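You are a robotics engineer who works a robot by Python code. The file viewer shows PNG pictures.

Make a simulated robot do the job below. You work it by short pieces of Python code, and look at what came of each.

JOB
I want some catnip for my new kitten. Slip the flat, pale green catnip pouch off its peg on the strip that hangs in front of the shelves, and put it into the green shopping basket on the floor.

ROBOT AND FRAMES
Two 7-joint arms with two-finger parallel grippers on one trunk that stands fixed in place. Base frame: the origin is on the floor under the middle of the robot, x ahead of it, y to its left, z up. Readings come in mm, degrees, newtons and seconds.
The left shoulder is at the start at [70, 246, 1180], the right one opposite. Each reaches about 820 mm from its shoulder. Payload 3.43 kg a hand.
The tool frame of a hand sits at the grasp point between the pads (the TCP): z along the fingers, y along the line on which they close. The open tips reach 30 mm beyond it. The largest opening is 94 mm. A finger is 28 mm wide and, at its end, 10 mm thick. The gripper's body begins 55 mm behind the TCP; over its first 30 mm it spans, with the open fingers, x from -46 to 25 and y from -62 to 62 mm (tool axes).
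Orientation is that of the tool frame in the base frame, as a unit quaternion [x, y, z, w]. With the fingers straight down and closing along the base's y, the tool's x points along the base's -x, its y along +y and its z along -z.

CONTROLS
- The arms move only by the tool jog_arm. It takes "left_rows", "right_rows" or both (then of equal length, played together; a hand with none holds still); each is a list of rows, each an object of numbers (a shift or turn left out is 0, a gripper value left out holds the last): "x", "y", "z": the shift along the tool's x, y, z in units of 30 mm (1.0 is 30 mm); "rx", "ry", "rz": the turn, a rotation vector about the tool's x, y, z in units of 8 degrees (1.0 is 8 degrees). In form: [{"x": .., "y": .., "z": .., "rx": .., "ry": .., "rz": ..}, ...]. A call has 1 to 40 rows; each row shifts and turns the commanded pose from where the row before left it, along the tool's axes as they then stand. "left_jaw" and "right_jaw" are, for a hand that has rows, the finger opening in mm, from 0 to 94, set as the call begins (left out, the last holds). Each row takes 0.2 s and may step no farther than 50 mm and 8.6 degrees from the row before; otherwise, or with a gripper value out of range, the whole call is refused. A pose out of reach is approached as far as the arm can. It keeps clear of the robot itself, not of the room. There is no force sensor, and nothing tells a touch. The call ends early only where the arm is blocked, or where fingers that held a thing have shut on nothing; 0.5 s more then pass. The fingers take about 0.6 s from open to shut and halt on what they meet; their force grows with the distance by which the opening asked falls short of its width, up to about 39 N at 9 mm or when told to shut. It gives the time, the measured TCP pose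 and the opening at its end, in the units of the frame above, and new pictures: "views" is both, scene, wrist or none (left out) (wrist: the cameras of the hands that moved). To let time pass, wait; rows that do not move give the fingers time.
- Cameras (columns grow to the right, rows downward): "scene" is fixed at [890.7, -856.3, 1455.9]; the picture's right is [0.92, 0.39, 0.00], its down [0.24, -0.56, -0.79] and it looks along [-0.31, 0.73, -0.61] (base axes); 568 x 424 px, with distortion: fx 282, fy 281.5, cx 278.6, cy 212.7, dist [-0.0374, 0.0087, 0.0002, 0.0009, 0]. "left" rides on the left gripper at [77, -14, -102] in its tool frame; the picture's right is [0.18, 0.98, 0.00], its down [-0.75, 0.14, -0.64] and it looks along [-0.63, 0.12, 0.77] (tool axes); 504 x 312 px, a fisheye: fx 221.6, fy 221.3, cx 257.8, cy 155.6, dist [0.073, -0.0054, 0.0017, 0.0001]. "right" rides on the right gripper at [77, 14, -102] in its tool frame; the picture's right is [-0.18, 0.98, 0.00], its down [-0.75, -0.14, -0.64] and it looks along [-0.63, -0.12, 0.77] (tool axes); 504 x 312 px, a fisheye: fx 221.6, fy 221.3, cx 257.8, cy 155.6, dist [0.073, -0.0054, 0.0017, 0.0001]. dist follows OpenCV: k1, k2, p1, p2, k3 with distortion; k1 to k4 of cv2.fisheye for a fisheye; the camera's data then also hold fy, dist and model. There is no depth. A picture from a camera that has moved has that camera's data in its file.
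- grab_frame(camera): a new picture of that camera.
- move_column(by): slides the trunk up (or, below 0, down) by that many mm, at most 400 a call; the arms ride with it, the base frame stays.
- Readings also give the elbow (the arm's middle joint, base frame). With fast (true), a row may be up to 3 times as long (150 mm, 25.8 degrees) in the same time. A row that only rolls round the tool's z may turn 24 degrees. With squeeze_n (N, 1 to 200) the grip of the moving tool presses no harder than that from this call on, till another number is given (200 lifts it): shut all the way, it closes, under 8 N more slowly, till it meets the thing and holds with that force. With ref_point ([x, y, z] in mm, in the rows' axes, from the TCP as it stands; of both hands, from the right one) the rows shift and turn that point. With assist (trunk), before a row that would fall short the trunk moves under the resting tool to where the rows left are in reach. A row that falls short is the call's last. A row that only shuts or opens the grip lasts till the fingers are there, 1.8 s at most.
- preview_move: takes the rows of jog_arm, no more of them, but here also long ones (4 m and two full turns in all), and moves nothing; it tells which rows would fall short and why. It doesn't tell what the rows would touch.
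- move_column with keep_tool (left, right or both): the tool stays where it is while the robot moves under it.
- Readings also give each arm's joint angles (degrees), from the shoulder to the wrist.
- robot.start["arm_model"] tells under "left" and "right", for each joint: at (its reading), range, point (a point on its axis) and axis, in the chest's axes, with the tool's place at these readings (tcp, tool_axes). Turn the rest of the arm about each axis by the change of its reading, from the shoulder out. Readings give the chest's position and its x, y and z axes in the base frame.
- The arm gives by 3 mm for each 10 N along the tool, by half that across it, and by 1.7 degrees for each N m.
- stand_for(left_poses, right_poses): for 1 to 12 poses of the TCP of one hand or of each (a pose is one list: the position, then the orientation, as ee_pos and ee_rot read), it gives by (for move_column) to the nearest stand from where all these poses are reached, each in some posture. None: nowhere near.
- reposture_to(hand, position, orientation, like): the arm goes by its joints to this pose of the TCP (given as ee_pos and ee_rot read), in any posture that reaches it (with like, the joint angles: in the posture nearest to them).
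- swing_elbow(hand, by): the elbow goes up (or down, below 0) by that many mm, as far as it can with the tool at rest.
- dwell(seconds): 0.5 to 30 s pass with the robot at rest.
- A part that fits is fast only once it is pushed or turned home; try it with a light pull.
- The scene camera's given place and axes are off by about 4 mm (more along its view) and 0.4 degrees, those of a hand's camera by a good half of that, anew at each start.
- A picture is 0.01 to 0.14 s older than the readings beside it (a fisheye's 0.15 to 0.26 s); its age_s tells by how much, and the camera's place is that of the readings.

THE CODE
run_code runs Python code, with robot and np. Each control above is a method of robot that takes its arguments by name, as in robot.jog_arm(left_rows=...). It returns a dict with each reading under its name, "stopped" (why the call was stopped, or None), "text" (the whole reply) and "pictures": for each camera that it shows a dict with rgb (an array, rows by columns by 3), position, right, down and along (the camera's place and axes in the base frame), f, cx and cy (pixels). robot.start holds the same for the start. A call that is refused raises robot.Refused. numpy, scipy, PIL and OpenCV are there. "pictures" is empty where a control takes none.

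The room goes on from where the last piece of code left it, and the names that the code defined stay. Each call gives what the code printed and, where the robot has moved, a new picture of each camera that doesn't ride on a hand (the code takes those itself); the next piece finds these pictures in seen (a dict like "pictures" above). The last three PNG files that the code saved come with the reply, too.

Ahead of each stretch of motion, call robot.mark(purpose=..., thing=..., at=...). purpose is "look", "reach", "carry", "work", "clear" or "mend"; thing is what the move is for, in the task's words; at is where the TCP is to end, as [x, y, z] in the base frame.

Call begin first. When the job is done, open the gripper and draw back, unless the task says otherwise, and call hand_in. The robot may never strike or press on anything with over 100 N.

Request:
begin()

```text
The code runs in /workdir/runs/start0.
t: 0.0
left_ee_pos: [423.3, 561.2, 1309.6]
left_ee_rot: [0.0, 1.0, -0.001, 0.0]
left_grip_width: 94.1
left_joint angles: [157.5, 11.1, -48.0, 59.8, 50.3, -119.6, -6.4]
left_elbow: [193.4, 324.7, 1431.0]
right_ee_pos: [545.4, -217.1, 1293.3]
right_ee_rot: [0.001, 1.0, 0.0, 0.0]
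right_grip_width: 94.1
right_joint angles: [154.9, 6.6, 15.5, 62.7, 129.2, 115.7, 152.0]
right_elbow: [218.9, -272.3, 1428.6]
trunk travel left (down, up): [-760.0, 80.0]
chest position: [0.4, -0.4, 1179.4]
chest axes: [[1.0, 0.0004, -0.0001], [-0.0004, 1.0, -0.0001], [0.0001, 0.0001, 1.0]]
at 0 s; pictures: scene
```

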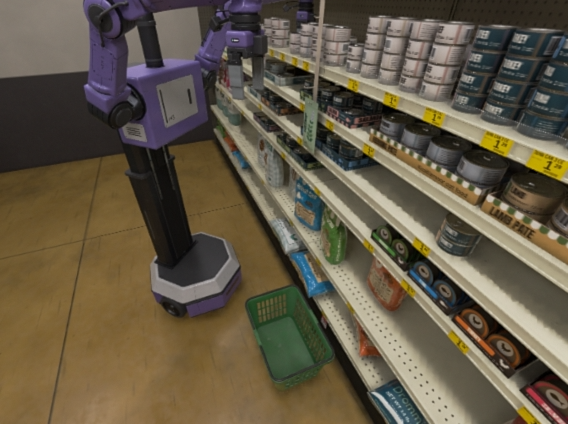

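```python
from PIL import Image
import cv2
print(robot.start.keys())
print(robot.start['arm_model'])
def save(p,name,s=2,crop=None):
    im=Image.fromarray(p['rgb'])
    if crop: im=im.crop(crop)
    im=im.resize((int(im.width*s),int(im.height*s)),Image.LANCZOS); im.save(name)
P={}
for c in ['scene','left','right']:
    r=robot.grab_frame(camera=c)
    P[c]=r['pictures'][c]
    print({k:v for k,v in P[c].items() if k!='rgb'})
    save(P[c],c+'.png',2.5)
```

```text
dict_keys(['stopped', 'text', 't', 'left_ee_pos', 'left_ee_rot', 'left_grip_width', 'left_joint angles', 'left_elbow', 'right_ee_pos', 'right_ee_rot', 'right_grip_width', 'right_joint angles', 'right_elbow', 'trunk travel left (down, up)', 'chest position', 'chest axes', 'pictures', 'arm_model'])
{'left': {'at': [157.49, 11.08, -47.96, 59.83, 50.25, -119.56, -6.38], 'range': [[-66.0, 170.0], [-23.0, 147.0], [-147.0, 147.0], [2.0, 144.0], [-164.0, 164.0], [-164.0, 164.0], [-172.0, 172.0]], 'point': [[69.8, 176.9, 0.1], [69.8, 246.2, 0.1], [102.5, 262.8, 78.9], [195.3, 323.4, 251.1], [268.9, 395.2, 293.0], [422.8, 560.5, 320.4], [422.8, 560.5, 265.4]], 'axis': [[0.0, -1.0, -0.0001], [-0.9239, 0.0, 0.3827], [-0.3756, -0.192, -0.9067], [-0.7354, 0.6572, 0.1654], [-0.6764, -0.7266, -0.1202], [0.0962, -0.8606, 0.5], [-0.0004, -0.0002, 1.0]], 'slides': [False, False, False, False, False, False, False], 'tcp': [422.9, 560.5, 130.4], 'tool_axes': [[-1.0, -0.0002, -0.0004], [-0.0002, 1.0, 0.0002], [0.0004, 0.0002, -1.0]]}, 'right': {'at': [154.93, 6.58, 15.46, 62.65, 129.15, 115.71, 152.01], 'range': [[-66.0, 170.0], [-23.0, 147.0], [-147.0, 147.0], [2.0, 144.0], [-164.0, 164.0], [-164.0, 164.0], [-172.0, 172.0]], 'point': [[69.8, -177.2, 0.1], [69.8, -246.4, 0.1], [106.4, -256.4, 78.2], [218.0, -271.8, 249.3], [321.9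, -258.9, 286.3], [544.9, -217.4, 303.4], [544.9, -217.4, 248.4]], 'axis': [[0.0, -1.0, -0.0001], [0.9059, 0.0, -0.4236], [0.4208, -0.1147, 0.8999], [-0.1946, 0.9575, 0.2131], [0.9803, 0.1825, 0.0754], [0.4063, 0.7648, -0.4999], [0.0002, 0.0002, -1.0]], 'slides': [False, False, False, False, False, False, False], 'tcp': [544.9, -217.3, 113.4], 'tool_axes': [[-1.0, -0.0004, -0.0002], [-0.0004, 1.0, 0.0002], [0.0002, 0.0002, -1.0]]}}
{'position': array([ 890.7, -856.3, 1455.9]), 'right': array([0.922 , 0.3871, 0.    ]), 'down': array([ 0.2361, -0.5624, -0.7924]), 'along': array([-0.3067,  0.7306, -0.61  ]), 'f': 282.0, 'cx': 278.6, 'cy': 212.7, 'fy': 281.5, 'dist': array([-0.0374,  0.0087,  0.0002,  0.0009,  0.    ]), 'model': 'radial', 'age_s': 0.076}
{'position': array([ 347.9,  546.6, 1412.4]), 'right': array([-1.843e-01,  9.829e-01,  6.000e-04]), 'down': array([0.7529, 0.1409, 0.6428]), 'along': array([ 0.6317,  0.1189, -0.766 ]), 'f': 221.6, 'cx': 257.8, 'cy': 155.6, 'fy': 221.3, 'dist': array([ 0.073 , -0.0054,  0.0017,  0.0001]), 'model': 'fisheye', 'age_s': 0.23}
{'position': array([ 469.2, -203.4, 1395.4]), 'right': array([ 1.833e-01,  9.830e-01, -7.000e-04]), 'down': array([ 0.7545, -0.1402,  0.6411]), 'along': array([ 0.6301, -0.118 , -0.7674]), 'f': 221.6, 'cx': 257.8, 'cy': 155.6, 'fy': 221.3, 'dist': array([ 0.073 , -0.0054,  0.0017,  0.0001]), 'model': 'fisheye', 'age_s': 0.215}
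at 0 s; pictures: scene.png, left.png, right.png
```

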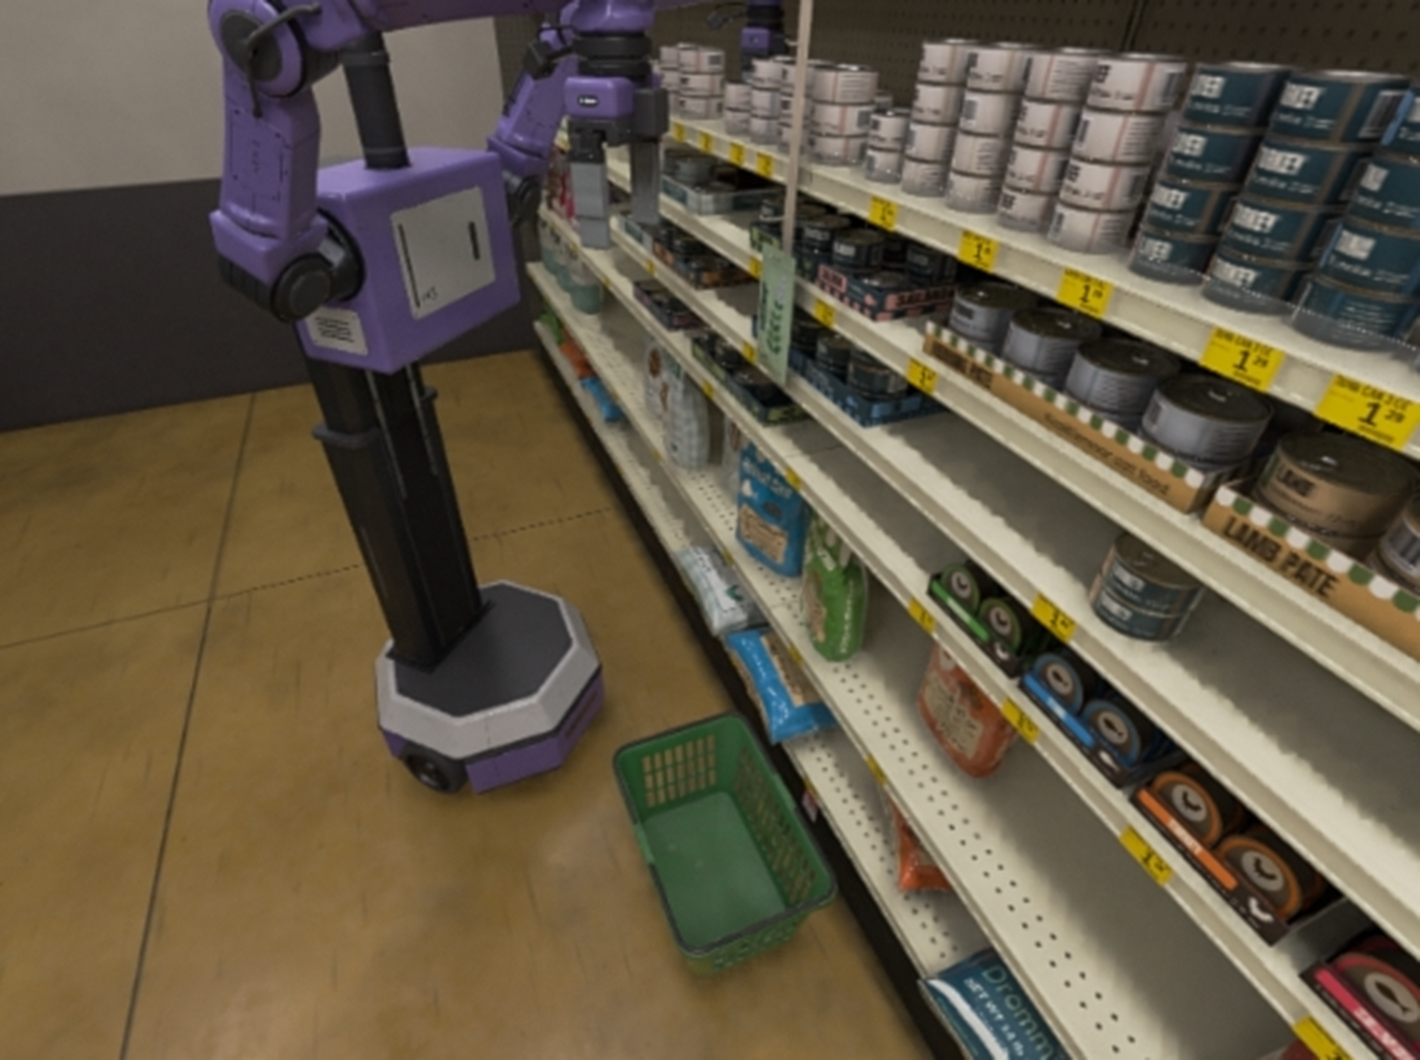

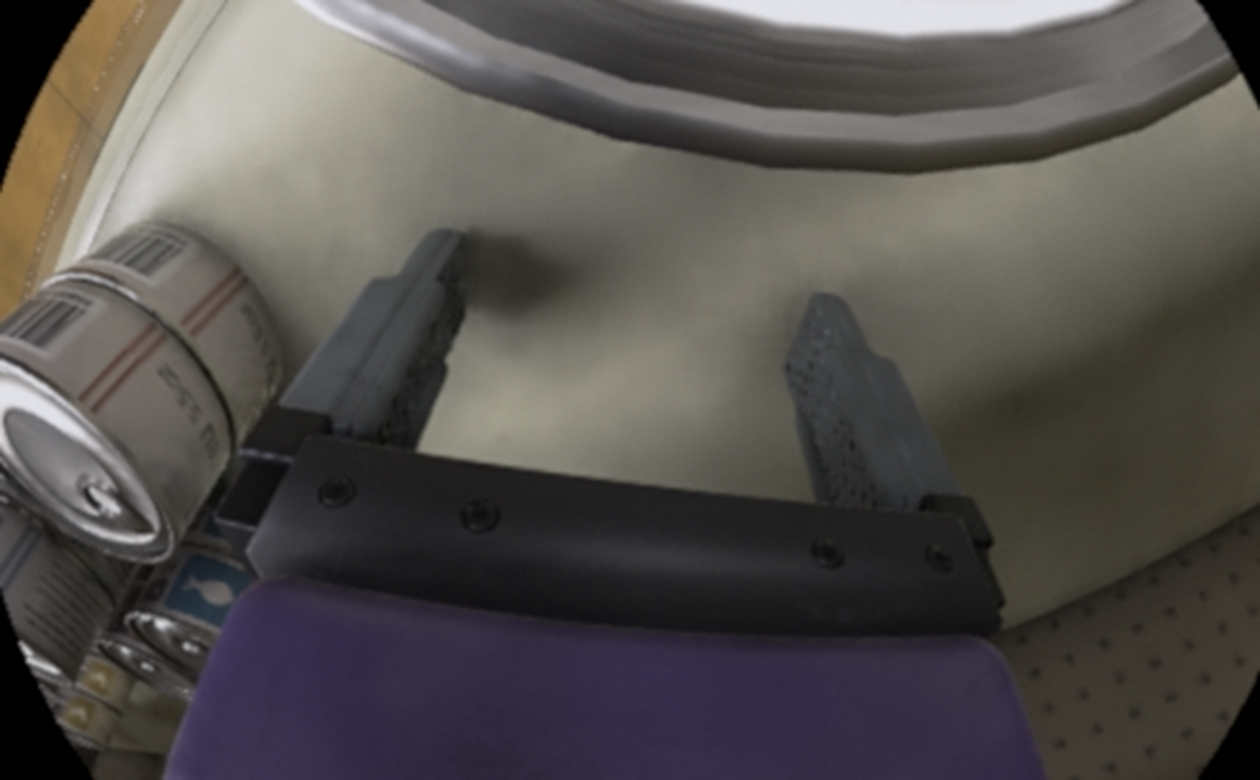

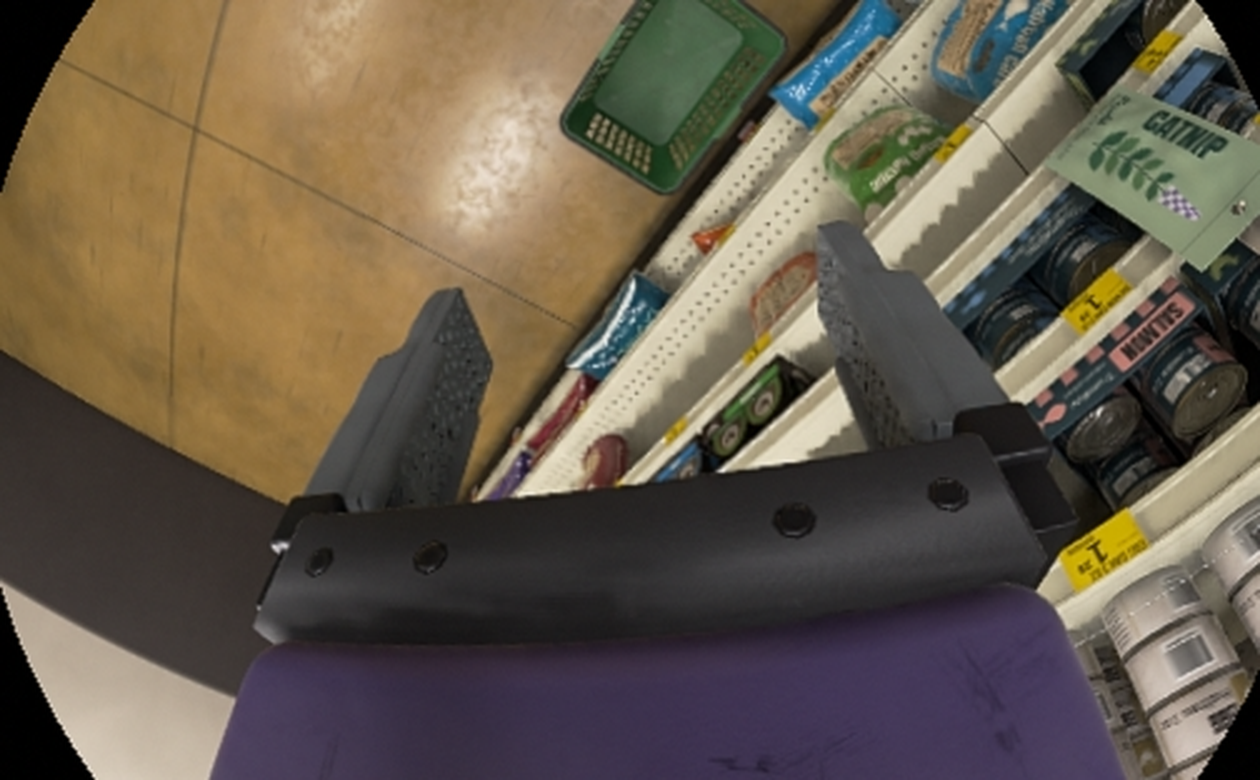

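```python
from scipy.spatial.transform import Rotation as Rot
def K(p): return np.array([[p['f'],0,p['cx']],[0,p['fy'],p['cy']],[0,0,1.]])
def ray(p,u,v):
    pt=np.array([[[u,v]]],float)
    if p['model']=='fisheye': n=cv2.fisheye.undistortPoints(pt,K(p),np.array(p['dist'],float))[0,0]
    else: n=cv2.undistortPoints(pt,K(p),np.array(p['dist'],float))[0,0]
    d=n[0]*p['right']+n[1]*p['down']+p['along']
    return np.array(p['position'],float), d/np.linalg.norm(d)
def proj(p,X):
    X=np.atleast_2d(np.array(X,float))-p['position']
    c=np.stack([X@p['right'],X@p['down'],X@p['along']],1)
    if p['model']=='fisheye':
        r=np.hypot(c[:,0],c[:,1]); th=np.arctan2(r,c[:,2]); k=p['dist']
        td=th*(1+k[0]*th**2+k[1]*th**4+k[2]*th**6+k[3]*th**8)
        return np.stack([p['cx']+p['f']*td*c[:,0]/r,p['cy']+p['fy']*td*c[:,1]/r],1)
    return cv2.projectPoints(c,np.zeros(3),np.zeros(3),K(p),np.array(p['dist'],float))[0][:,0]
def tri(*obs):
    A=np.zeros((3,3));b=np.zeros(3);R=[]
    for p,u,v in obs:
        o,d=ray(p,u,v);M=np.eye(3)-np.outer(d,d);A+=M;b+=M@o;R.append((o,M))
    X=np.linalg.solve(A,b)
    return X.round(1),[round(float(np.linalg.norm(M@(X-o))),1) for o,M in R]
def onz(p,u,v,z):
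    o,d=ray(p,u,v);return (o+d*(z-o[2])/d[2]).round(1)
from PIL import ImageDraw
def zoom(p,name,box,s=8,step=10,pts=None):
    im=Image.fromarray(p['rgb']).crop(box); im=im.resize((im.width*s,im.height*s),Image.BICUBIC)
    d=ImageDraw.Draw(im)
    for u in range((box[0]//step+1)*step,box[2],step):
        x=(u-box[0]+.5)*s; d.line([x,0,x,8],fill='red'); d.text((x+2,8),str(u),fill='red')
    for v in range((box[1]//step+1)*step,box[3],step):
        y=(v-box[1]+.5)*s; d.line([0,y,8,y],fill='red'); d.text((10,y-4),str(v),fill='red')
    if pts is not None:
        for u,v in pts:
            x=(u-box[0]+.5)*s;y=(v-box[1]+.5)*s; d.ellipse([x-3,y-3,x+3,y+3],outline='red')
    im.save(name)
zoom(P['scene'],'a.png',(270,70,350,170),10)
zoom(P['right'],'b.png',(400,10,504,130),9)
zoom(P['scene'],'c.png',(230,0,390,90),8)
```

```text
at 0 s; pictures: a.png, b.png, c.png
```

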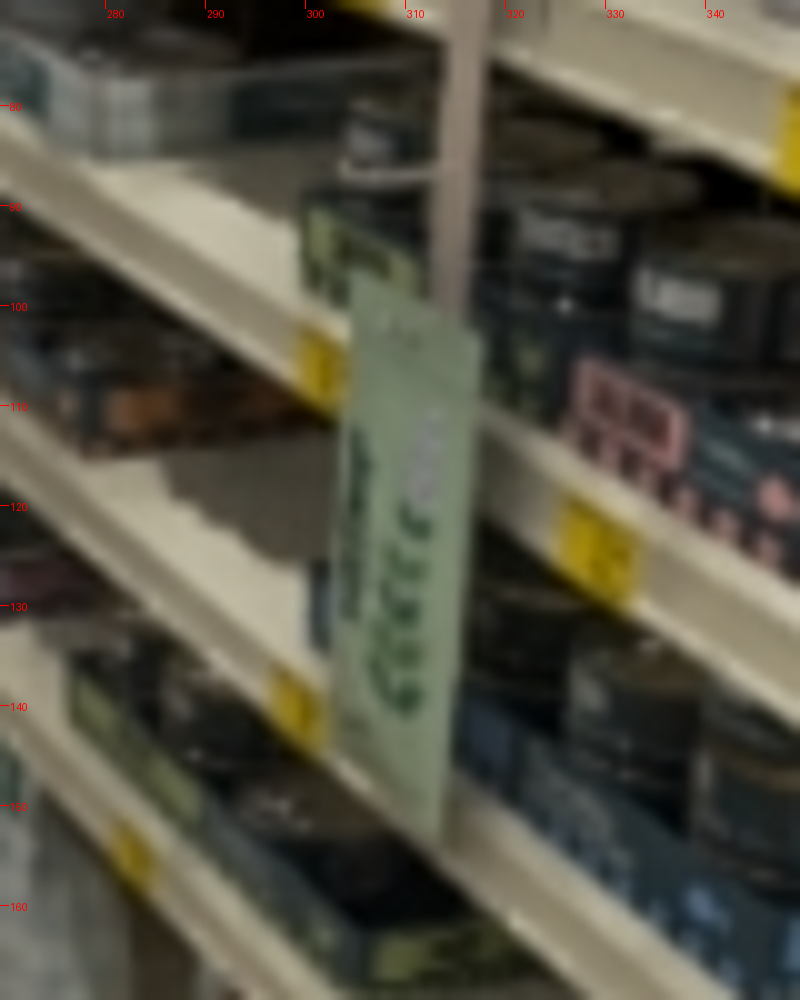

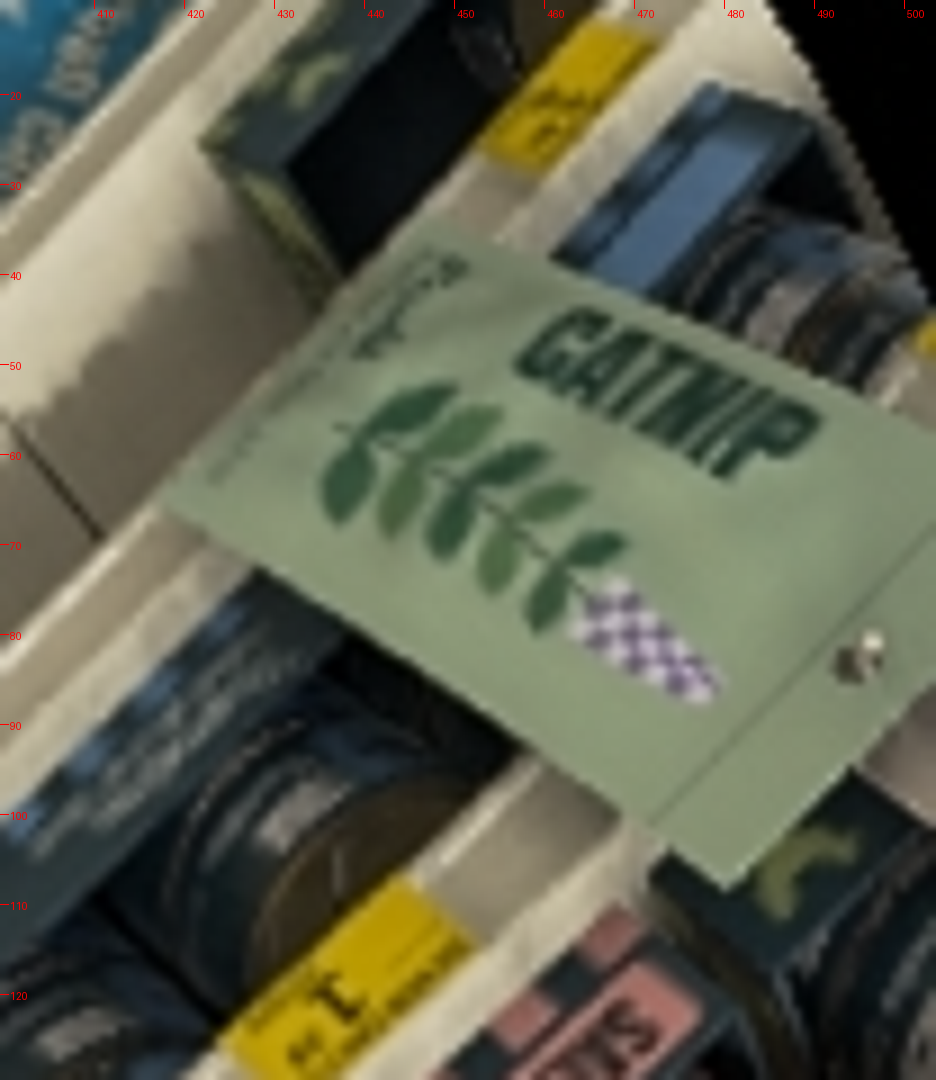

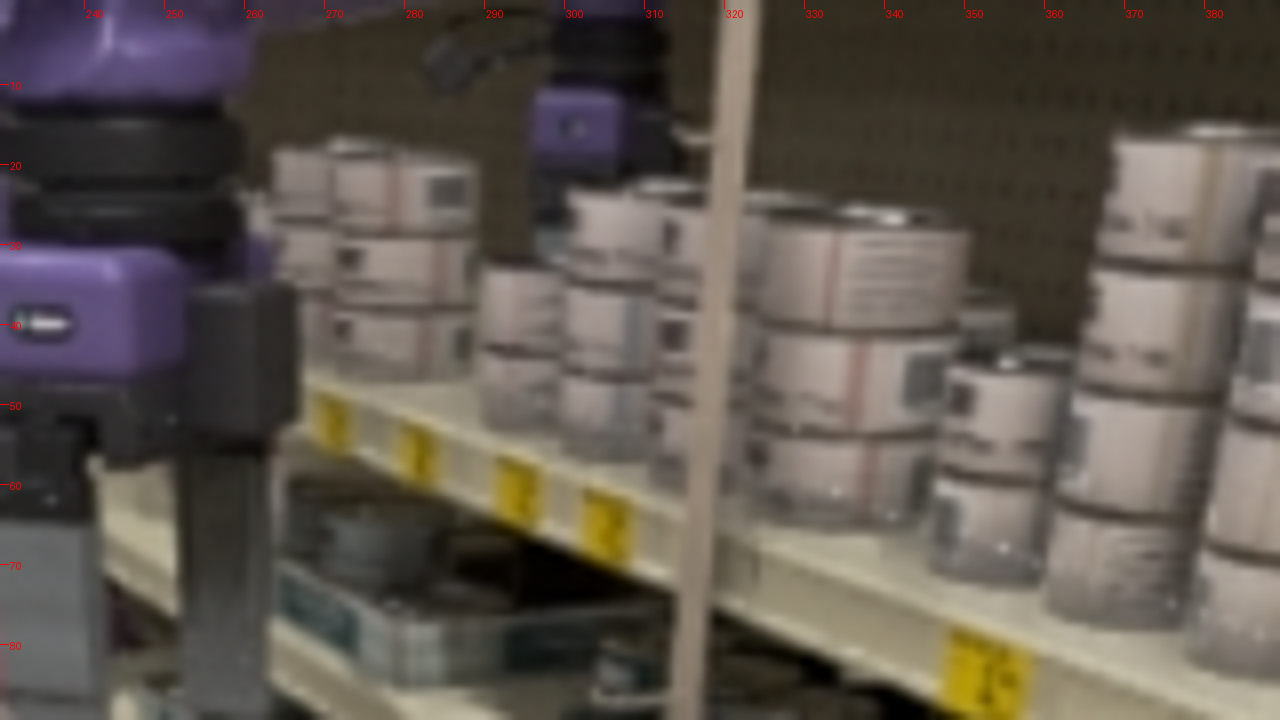

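```python
S,Rr,L=P['scene'],P['right'],P['left']
print('TR',tri((S,317.5,103.3),(Rr,480,108)))
print('BR',tri((S,313.3,154.2),(Rr,417,65)))
print('BL',tri((S,302.2,143.3),(Rr,447,33.5)))
print('hole',tri((S,310.5,103.5),(Rr,494.5,83)))
print('flower tip',tri((S,313.3,110),(Rr,479,87)))
print('tag',tri((S,329,124.5),(Rr,438,119.5)))
print('tag',tri((S,299,140),(Rr,462.5,20.5)))
print('tag',tri((S,353,86),(Rr,442,221)))
zoom(S,'a.png',(235,275,345,400),8)
zoom(Rr,'b.png',(210,0,330,90),8)
zoom(S,'c.png',(290,0,340,110),10)
```

```text
TR (array([ 628.6,  111.3, 1165.4]), [1.4, 1.4])
BR (array([628.7, 112.4, 974.5]), [0.0, 0.0])
BL (array([558.9, 180.7, 978.8]), [1.3, 1.3])
hole (array([ 593.6,  145.6, 1151.7]), [1.2, 1.2])
flower tip (array([ 609.2,  132.7, 1133.8]), [1.5, 1.5])
tag (array([ 682.6,   83.5, 1108. ]), [1.2, 1.2])
tag (array([529.1, 229.4, 969.7]), [0.2, 0.2])
tag (array([ 755.5,   20.3, 1256.6]), [1.9, 1.9])
at 0 s; pictures: a.png, b.png, c.png
```

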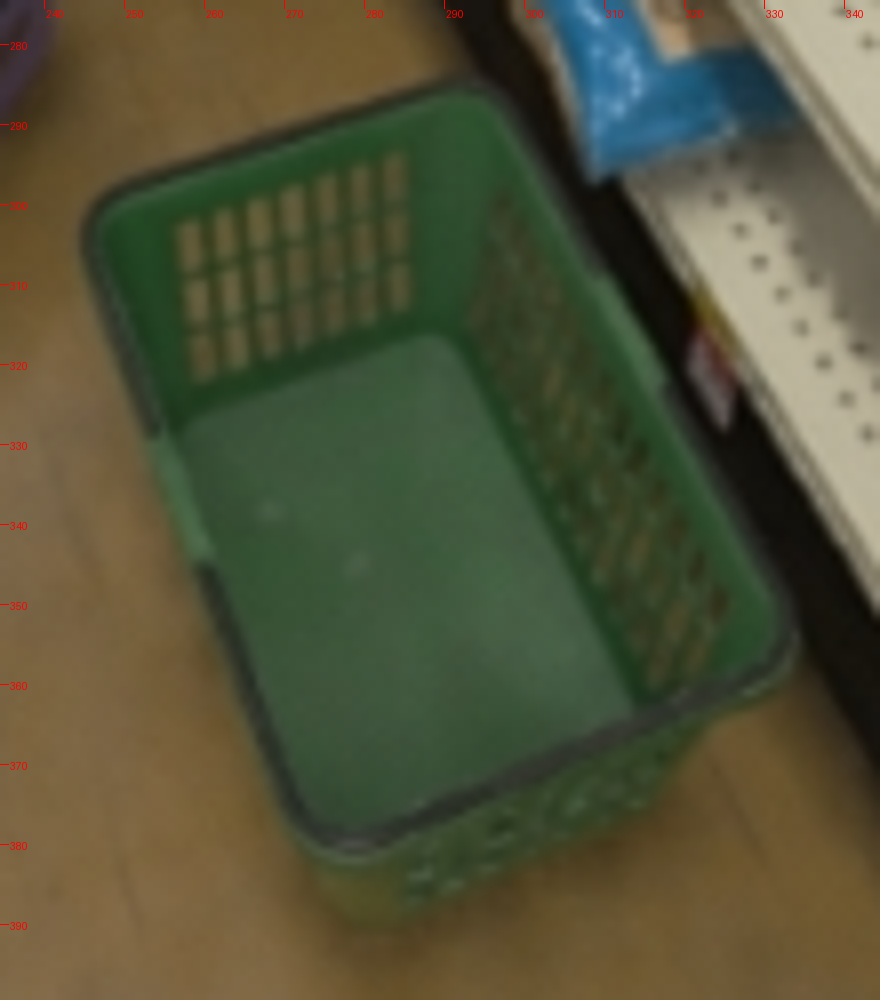

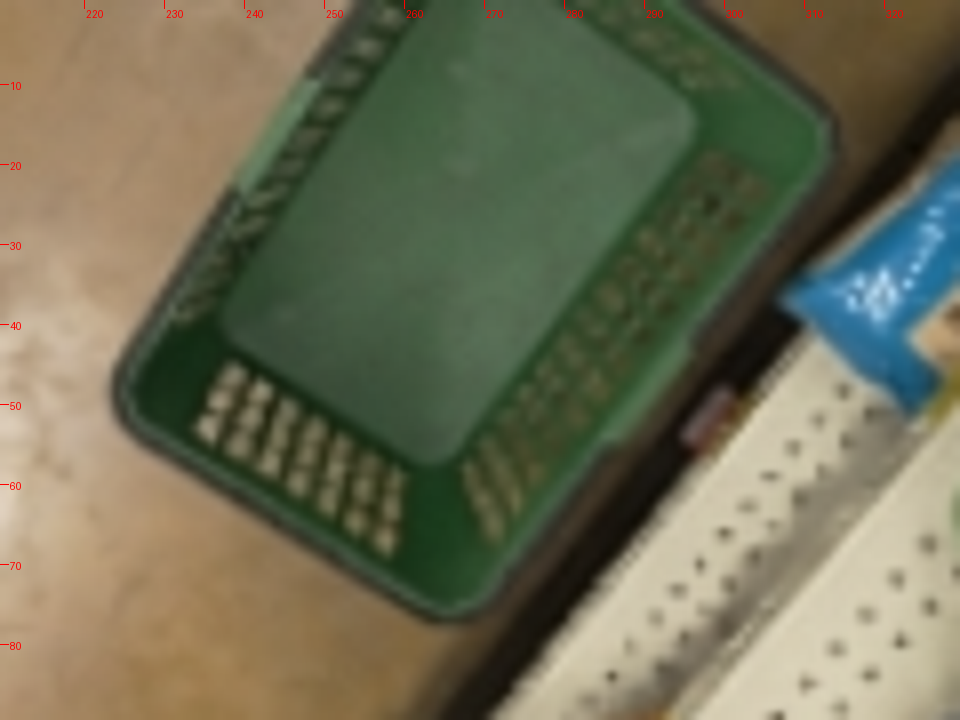

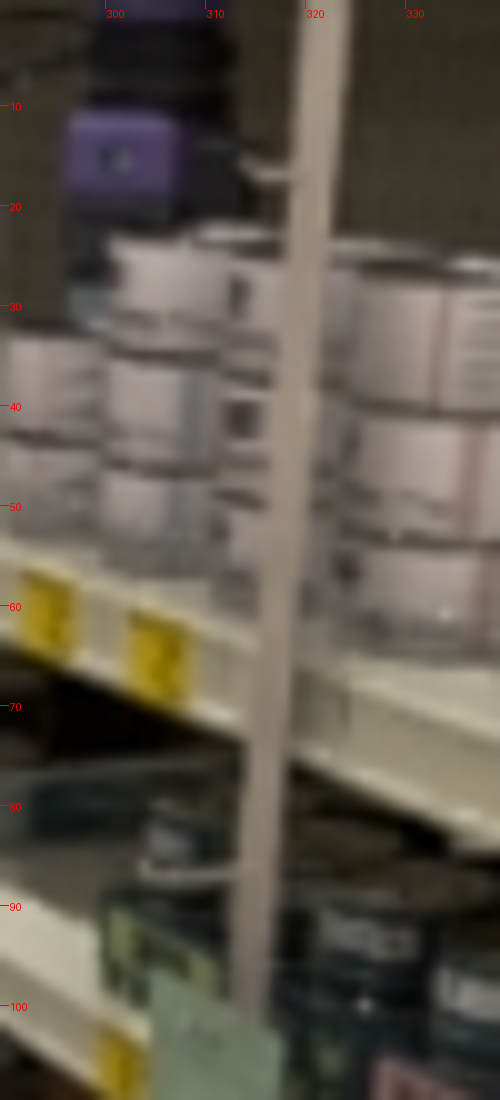

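```python
print('basket',tri((S,295,285),(Rr,313,15)),tri((S,333,356),(Rr,266,77)),tri((S,276,381),(Rr,224,49)))
print('floor',tri((S,290,316.5),(Rr,296,14)))
for uv in [(245,301),(295,284),(334,356),(276,382)]: print(onz(S,*uv,225))
AM=robot.start['arm_model']
def fk(hand,q,chest=(0.4,-0.4,1179.4)):
    m=AM[hand];R=np.eye(3);t=np.zeros(3);pts=[]
    for i in range(7):
        a=np.array(m['axis'][i]);a=a/np.linalg.norm(a);p=np.array(m['point'][i])
        pts.append(R@p+t+chest)
        Ri=Rot.from_rotvec(a*np.radians(q[i]-m['at'][i])).as_matrix()
        t=t+R@(p-Ri@p);R=R@Ri
    return R@np.array(m['tcp'])+t+chest,R@np.array(m['tool_axes']).T,np.array(pts)
CAM={'left':([77,-14,-102],[0.18,0.98,0],[-.75,.14,-.64],[-.63,.12,.77]),'right':([77,14,-102],[-0.18,0.98,0],[-.75,-.14,-.64],[-.63,-.12,.77])}
def camat(hand,p,R):
    c=dict(P[hand]);o,r,d,a=[np.array(v,float) for v in CAM[hand]]
    c.update(position=p+R@o,right=R@r,down=R@d,along=R@a);return c
def frame(z,x):
    z=np.array(z,float);z/=np.linalg.norm(z);x=np.array(x,float);x-=z*(x@z);x/=np.linalg.norm(x)
    return np.stack([x,np.cross(z,x),z],1)
def azel(a,e):
    a,e=np.radians([a,e]);return np.array([np.cos(a)*np.cos(e),np.sin(a)*np.cos(e),np.sin(e)])
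keys={'peg':(594,146,1152),'BL':(559,181,978),'BR':(629,112,975),'Ltcp':(423,561,1310),'Lwr':(423,561,1500),'up':(306,435,1750),'upstrip':(600,152,1700),'elb':(193,325,1431),'pre':(450,200,1040)}
ims=[]
for pos,R in [((545,-110,1300),frame(azel(110,0),azel(200,0))),((545,-130,1300),frame(azel(110,-15),azel(200,-25))),((520,-150,1290),frame(azel(90,-15),(0,0,-1)))]:
    c=camat('right',np.array(pos,float),R);im=Image.fromarray(Rr['rgb']);d=ImageDraw.Draw(im)
    for k,X in keys.items():
        u,v=proj(c,X)[0];d.ellipse([u-3,v-3,u+3,v+3],fill='red');d.text((u+4,v),k,fill='cyan')
    ims.append(np.array(im));print(c['position'],np.degrees(Rot.from_matrix(R@Rot.from_quat(robot.start['right_ee_rot']).as_matrix().T).magnitude()))
Image.fromarray(np.vstack(ims)).save('a.png')
```

```text
basket (array([600.1,  45.8, 243.7]), [5.6, 5.6]) (array([ 884.1, -237. ,  237.6]), [0.6, 0.6]) (array([ 694.5, -421.8,  227.8]), [1.9, 1.9])
floor (array([602.5,  -8.1,  29.7]), [1.4, 1.4])
[ 399.9 -130.2  225. ]
[597.7  69.9 225. ]
[ 887.5 -229.4  225. ]
[ 697.1 -423.2  225. ]
[ 507.52972282 -232.18419836 1314.        ] 91.74760024546248
[ 508.99087771 -253.14770545 1308.18448256] 85.44619422528869
[ 506.         -268.45350075 1242.02325398] 111.82971339964008
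at 0 s; pictures: a.png
```

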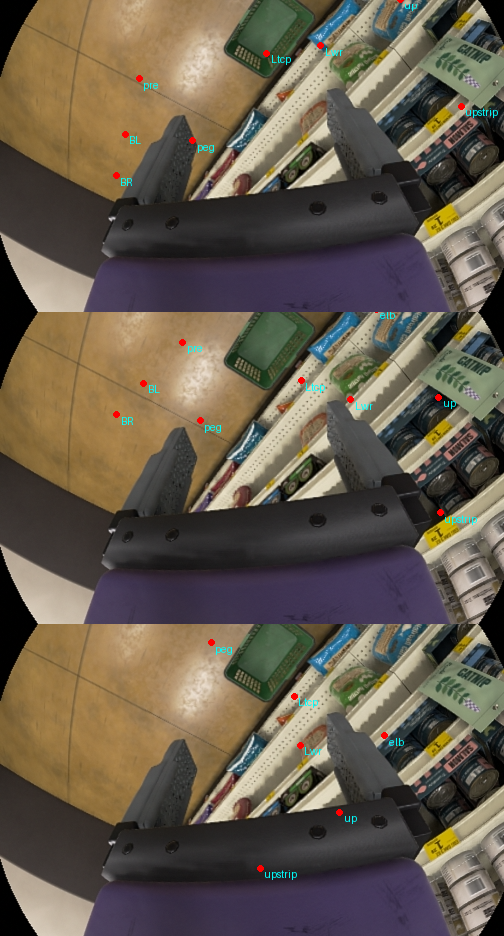

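```python
from scipy.spatial.transform import Slerp
state=robot.start
def pose(hand): return np.array(state[hand+'_ee_pos'],float),Rot.from_quat(state[hand+'_ee_rot']).as_matrix()
def rows_of(poses):
    out=[]
    for (p0,R0),(p1,R1) in zip(poses[:-1],poses[1:]):
        d=R0.T@(p1-p0)/30; w=np.degrees(Rot.from_matrix(R0.T@R1).as_rotvec())/8
        out.append(dict(zip(['x','y','z','rx','ry','rz'],[float(v) for v in np.r_[d,w]])))
    return out
def ease(n):
    s=np.linspace(0,1,n+1);return 0.35*s+0.65*(3*s**2-2*s**3)
def line(a,b,n):
    sl=Slerp([0,1],Rot.from_matrix([a[1],b[1]]))
    return [(np.array(a[0])*(1-s)+np.array(b[0])*s,sl(min(s,1)).as_matrix()) for s in ease(n)]
def show(r):
    global state
    state=r;print(r['text'])
lookR=(np.array([530,-200,1350.]),frame(azel(110,-18),azel(200,-25)))
rowsR=rows_of(line(pose('right'),lookR,15))
print(robot.preview_move(right_rows=rowsR)['text'])
c=camat('right',*lookR);print(c['position'],{k:proj(c,X)[0].round() for k,X in keys.items()})
from scipy.optimize import least_squares
def ik(hand,p,R,q0,chest=(0.4,-0.4,1179.4),w=0.02):
    rg=np.array(AM[hand]['range']);q0=np.clip(np.array(q0,float),rg[:,0]+1e-3,rg[:,1]-1e-3)
    def f(q):
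        pp,RR,_=fk(hand,q,chest);return np.r_[pp-p,np.degrees(Rot.from_matrix(RR@R.T).as_rotvec())*3,w*(q-q0)]
    r=least_squares(f,q0,bounds=(rg[:,0],rg[:,1]));return r.x,np.linalg.norm(r.fun[:6])
def track(hand,poses,q=None,chest=None,every=1):
    q=state[hand+'_joint angles'] if q is None else q
    chest=state['chest position'] if chest is None else chest
    for i,(p,R) in enumerate(poses):
        q,e=ik(hand,p,R,q,chest);pts=fk(hand,q,chest)[2]
        if i%every==0 or i==len(poses)-1: print(i,p.round(),q.round(),round(e,1),'elb',pts[3].round(),'wr',pts[5].round())
    return q
np.set_printoptions(suppress=True,linewidth=160)
track('right',line(pose('right'),lookR,15),every=2)
```

```text
every row is in reach
[ 493.64826301 -322.52130977 1364.00285222] {'peg': array([200., 106.]), 'BL': array([154.,  74.]), 'BR': array([131., 100.]), 'Ltcp': array([297.,  73.]), 'Lwr': array([343.,  91.]), 'up': array([426.,  88.]), 'upstrip': array([415., 194.]), 'elb': array([361.,   7.]), 'pre': array([188.,  40.])}
0 [ 545. -217. 1293.] [155.   6.  15.  62. 129. 116. 152.] 0.0 elb [ 219. -272. 1429.] wr [ 545. -217. 1483.]
2 [ 544. -216. 1298.] [155.  10.  17.  62. 131. 116. 150.] 0.0 elb [ 218. -287. 1427.] wr [ 544. -235. 1487.]
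4 [ 542. -214. 1305.] [154.  15.  20.  62. 135. 116. 145.] 0.0 elb [ 218. -310. 1422.] wr [ 544. -264. 1488.]
6 [ 540. -211. 1314.] [152.  20.  24.  61. 140. 117. 139.] 0.0 elb [ 222. -336. 1411.] wr [ 547. -297. 1483.]
8 [ 537. -208. 1324.] [149.  26.  28.  60. 144. 120. 132.] 0.0 elb [ 230. -359. 1395.] wr [ 556. -328. 1470.]
10 [ 534. -205. 1334.] [145.  30.  33.  58. 149. 123. 125.] 0.0 elb [ 240. -376. 1377.] wr [ 567. -351. 1451.]
12 [ 532. -202. 1342.] [140.  32.  37.  56. 153. 127. 118.] 0.0 elb [ 251. -385. 1361.] wr [ 579. -364. 1430.]
14 [ 530. -201. 1348.] [137.  33.  40.  55. 155. 131. 113.] 0.0 elb [ 260. -388. 1349.] wr [ 589. -369. 1414.]
15 [ 530. -200. 1350.] [136.  33.  41.  54. 156. 132. 112.] 0.0 elb [ 263. -389. 1345.] wr [ 592. -370. 1409.]
at 0 s; pictures: scene
```

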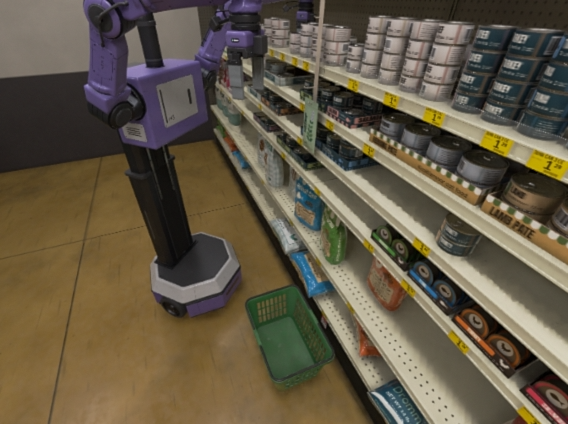

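```python
robot.mark(purpose='look',thing='room over the left hand in the shelves, and the catnip pouch',at=lookR[0].tolist())
show(robot.jog_arm(right_rows=rowsR))
R1=robot.grab_frame(camera='right')['pictures']['right']
Image.fromarray(R1['rgb']).rotate(90,expand=True).resize((312*3,504*3),Image.LANCZOS).save('a.png')
```

```text
t: 3.6
left_ee_pos: [423.6, 561.2, 1309.4]
left_ee_rot: [0.0, 1.0, -0.001, 0.0]
left_grip_width: 94.1
left_joint angles: [157.5, 11.1, -48.0, 59.8, 50.2, -119.6, -6.4]
left_elbow: [195.9, 322.5, 1431.7]
right_ee_pos: [530.0, -199.6, 1349.2]
right_ee_rot: [-0.303, 0.749, 0.589, 0.019]
right_grip_width: 94.1
right_joint angles: [132.9, 35.6, 48.5, 54.1, 151.2, 130.3, 114.8]
right_elbow: [264.2, -395.5, 1334.6]
right joints allow a turn about the tool's z of: [70.0, -300.0]
trunk travel left (down, up): [-760.0, 80.0]
chest position: [0.5, -0.5, 1179.3]
chest axes: [[1.0, 0.0, -0.0003], [0.0, 1.0, 0.0], [0.0003, 0.0, 1.0]]
at 4 s; pictures: scene, a.png
```

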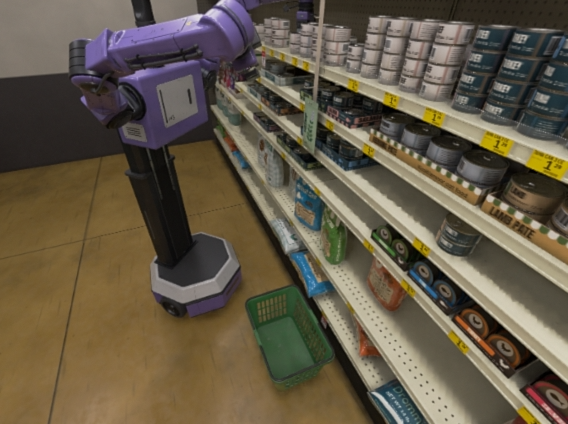

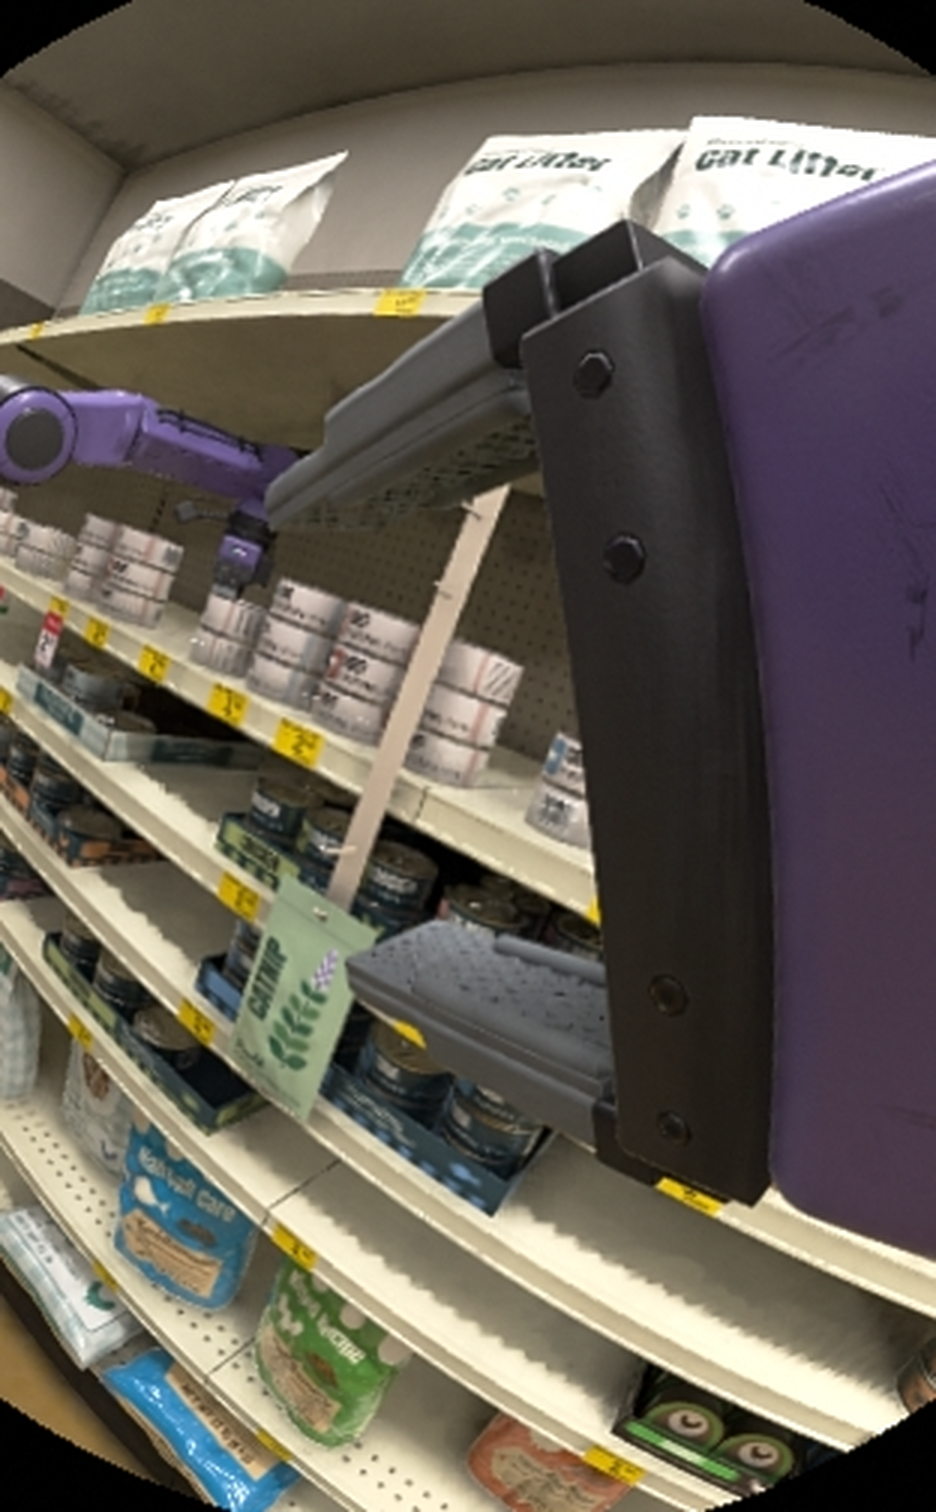

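```python
def unrot(x,y): return 503.5-(y/3)+0.0, x/3-0.5
for nm,s_,r_ in [('t4',(305.3,65),(298,743)),('t3',(294,60.5),(228,704)),('t2',(282,56),(153,664)),('t1',(271,52),(97,632)),('m',(301.5,106.5),(238,896)),('low',(299,140),(196,1024))]:
    print(nm,tri((S,*s_),(R1,*unrot(*r_))))
def planeview(p,o,eu,ev,ur,vr,s=1.5,step=50):
    us=np.arange(ur[0],ur[1],1/s);vs=np.arange(vr[1],vr[0],-1/s)
    U,V=np.meshgrid(us,vs);X=np.array(o)+U[...,None]*eu+V[...,None]*ev
    uv=proj(p,X.reshape(-1,3)).reshape(*U.shape,2).astype(np.float32)
    im=Image.fromarray(cv2.remap(p['rgb'],uv[...,0],uv[...,1],cv2.INTER_CUBIC));d=ImageDraw.Draw(im)
    for u in np.arange(np.ceil(ur[0]/step)*step,ur[1],step):
        x=(u-ur[0])*s;d.text((x+2,2),str(int(u)),fill='red')
        for v in np.arange(np.ceil(vr[0]/step)*step,vr[1],step):
            y=(vr[1]-v)*s;d.line([x-3,y,x+3,y],fill='red');d.line([x,y-3,x,y+3],fill='red');d.text((2,y-10),str(int(v)),fill='red')
    return im
N=np.array([0.68,0.7333,0]);N/=np.linalg.norm(N);T=np.array([N[1],-N[0],0]);Z=np.array([0,0,1.])
def sh(X): X=np.array(X,float);return np.stack([X@T,X@N,X@Z],-1).round(1)
def W(t,n,z): return t*T+n*N+z*Z
print('left tcp',sh(pose('left')[0]),'cam',sh(L['position']),'elbow',sh(state['left_elbow']),'peg',sh((594,146,1152)))
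planeview(R1,N*527,T,Z,(-450,450),(900,1750),1.4).save('a.png')
planeview(S,N*527,T,Z,(-450,450),(900,1500),1.4).save('b.png')
planeview(L,Z*1270,T,N,(-350,150),(450,950),2).save('c.png')
```

```text
t4 (array([ 541.8,  223.7, 1259.9]), [3.5, 3.5])
t3 (array([ 474.8,  286.6, 1261.1]), [3.9, 3.9])
t2 (array([ 382.9,  389.1, 1257.4]), [4.4, 4.4])
t1 (array([ 294.2,  473.8, 1257.6]), [4.6, 4.6])
m (array([ 535.3,  221. , 1112.4]), [1.8, 1.8])
low (array([532.4, 216.5, 974. ]), [1.8, 1.8])
left tcp [ -71.   699.5 1309.4] cam [-116.6  637.4 1412.4] elbow [ -75.6  369.7 1431.7] peg [ 336.3  510.9 1152. ]
at 4 s; pictures: a.png, b.png, c.png
```

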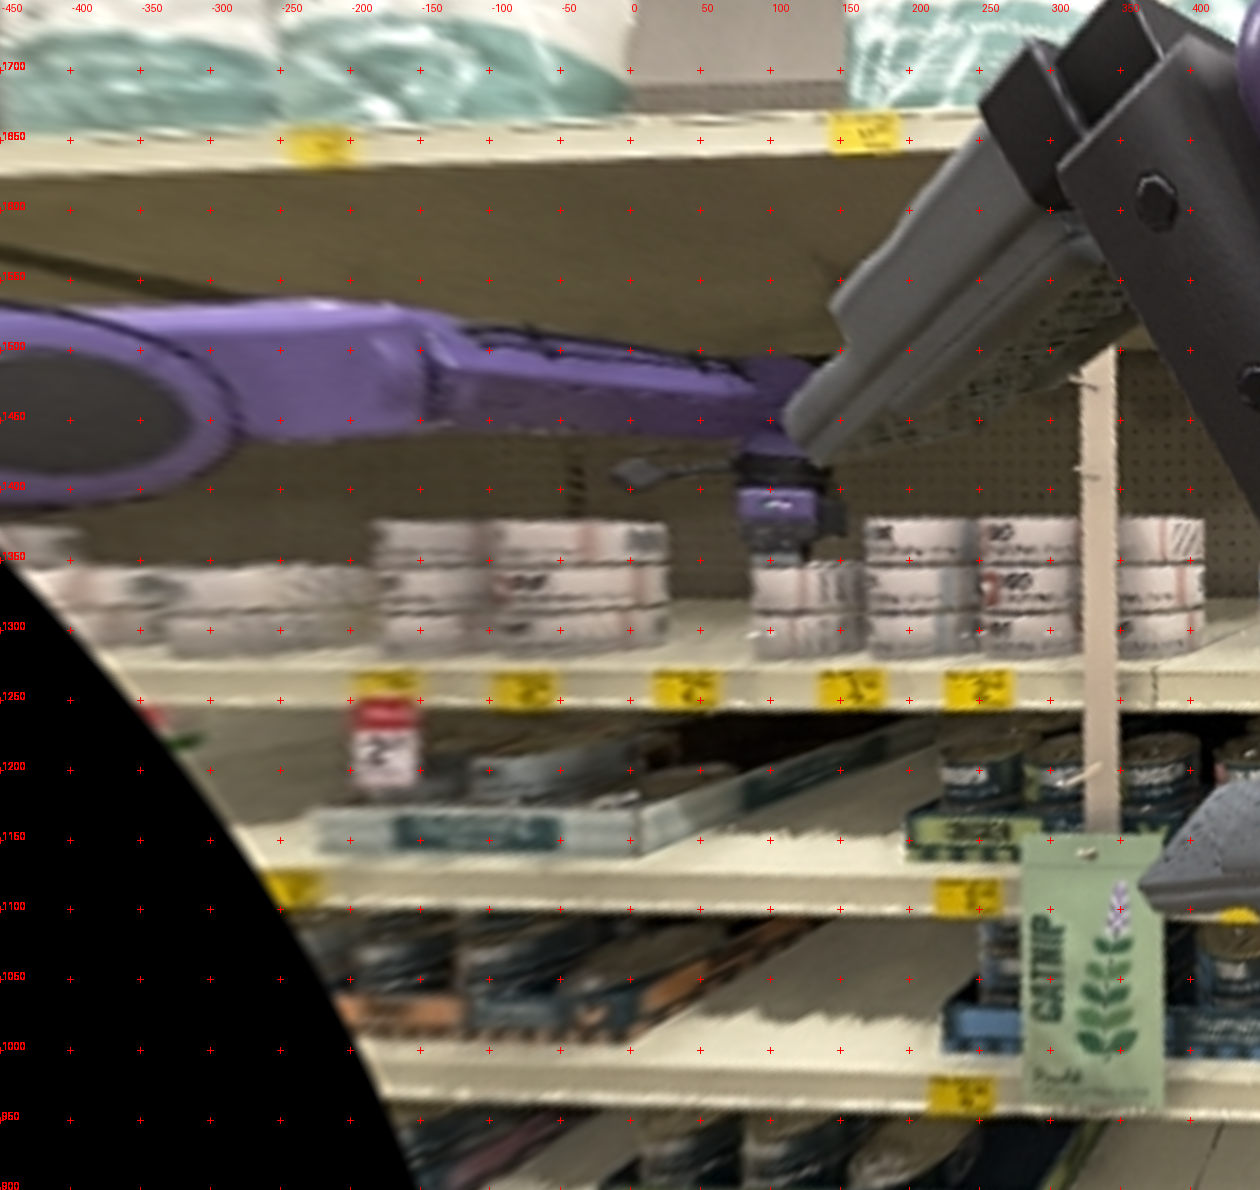

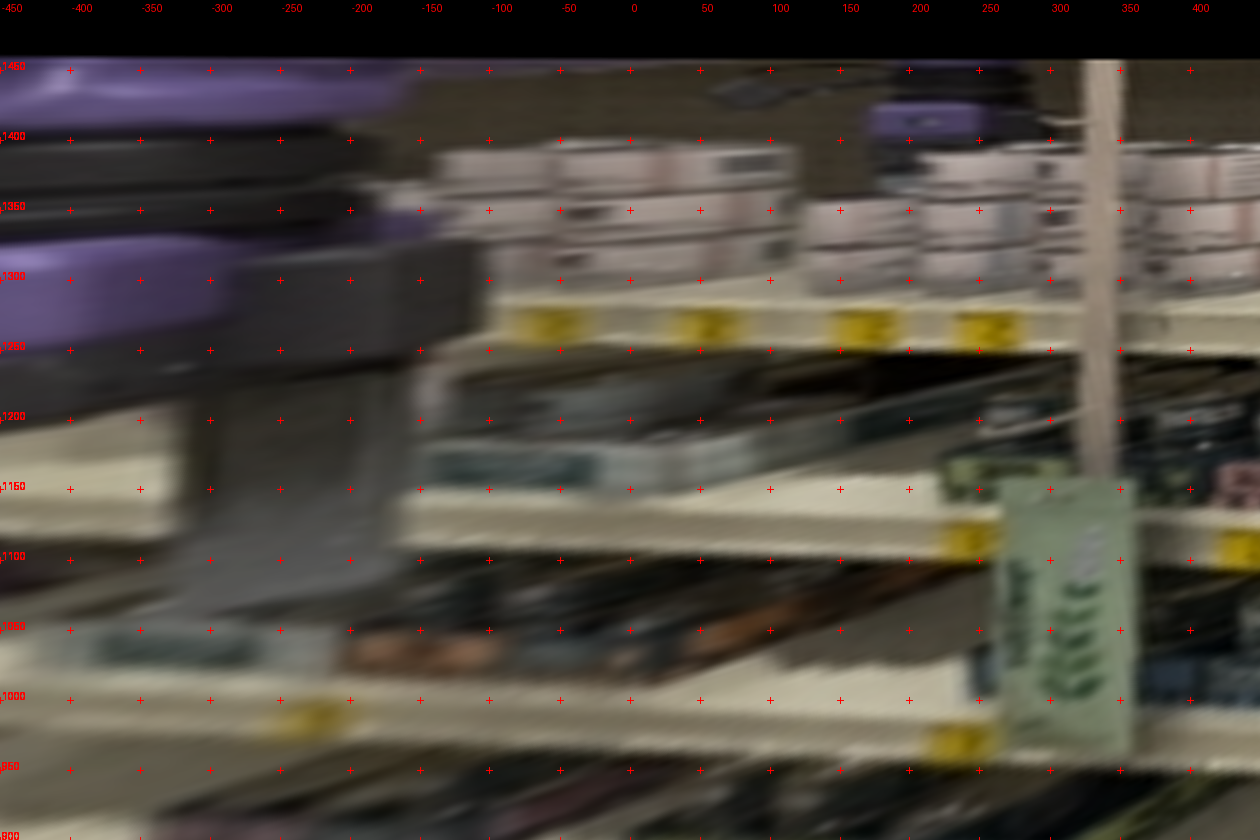

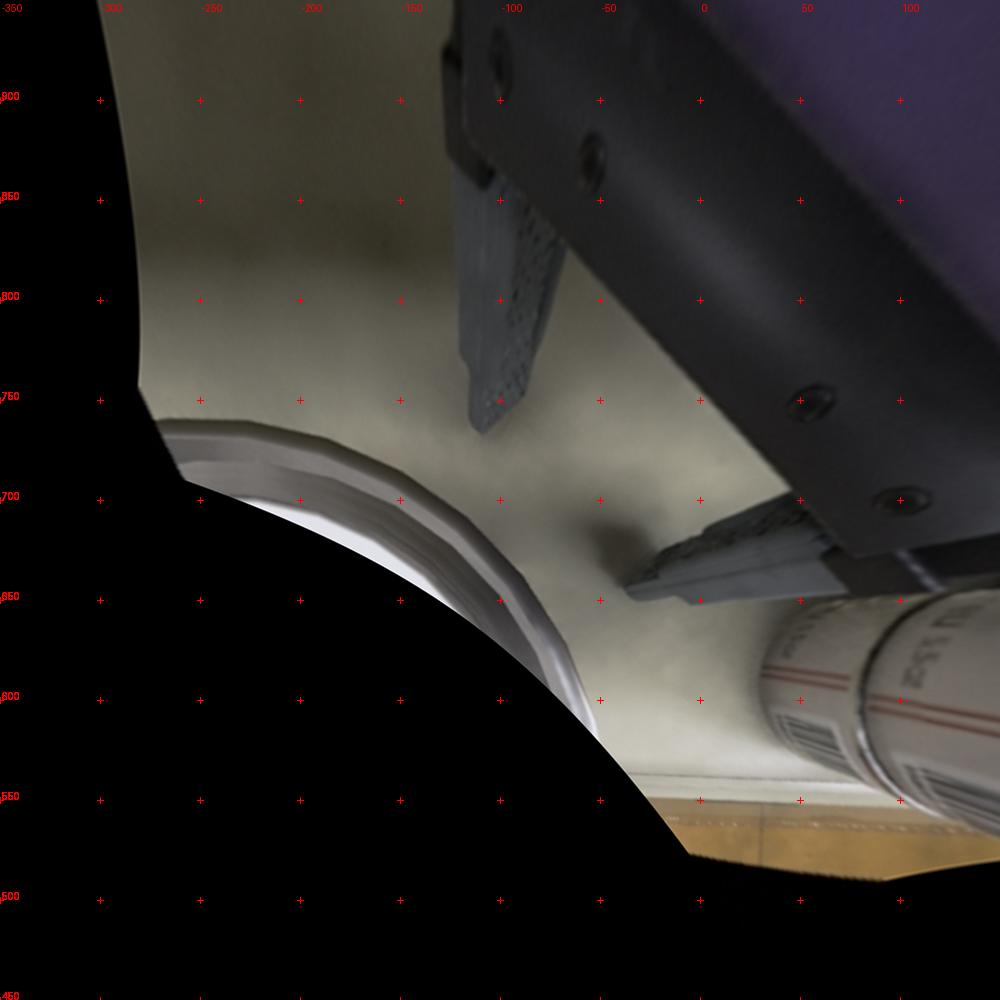

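```python
N=azel(44.7,0);T=np.array([N[1],-N[0],0])
print('left tcp',sh(pose('left')[0]),'cam',sh(L['position']),'elbow',sh(state['left_elbow']),'peg',sh((594,146,1152)))
print(sh([(682.6,83.5,1108),(529.1,229.4,969.7),(755.5,20.3,1256.6),(541.8,223.7,1260),(474.8,286.6,1261),(382.9,389.1,1257),(294.2,473.8,1257),(628.6,111.3,1165.4),(628.7,112.4,974.5),(558.9,180.7,978.8)]))
planeview(R1,N*540,T,Z,(-450,450),(900,1750),1.4).save('a.png')
planeview(R1,N*696,T,Z,(-450,150),(1250,1750),2).save('b.png')
a=planeview(L,Z*1272,T,N,(-250,100),(480,800),2,25);b=planeview(L,Z*1382,T,N,(-250,100),(480,800),2,25)
Image.fromarray(np.hstack([np.array(a),np.array(b)])).save('c.png')
```

```text
left tcp [-100.9  695.8 1309.4] cam [-143.8  631.8 1412.4] elbow [ -91.4  366.1 1431.7] peg [ 314.   524.9 1152. ]
[[ 420.8  543.9 1108. ]
 [ 209.1  537.4  969.7]
 [ 517.   551.3 1256.6]
 [ 222.1  542.5 1260. ]
 [ 130.3  539.1 1261. ]
 [  -7.2  545.9 1257. ]
 [-129.8  542.4 1257. ]
 [ 363.   525.1 1165.4]
 [ 362.3  525.9  974.5]
 [ 264.7  524.4  978.8]]
at 4 s; pictures: a.png, b.png, c.png
```

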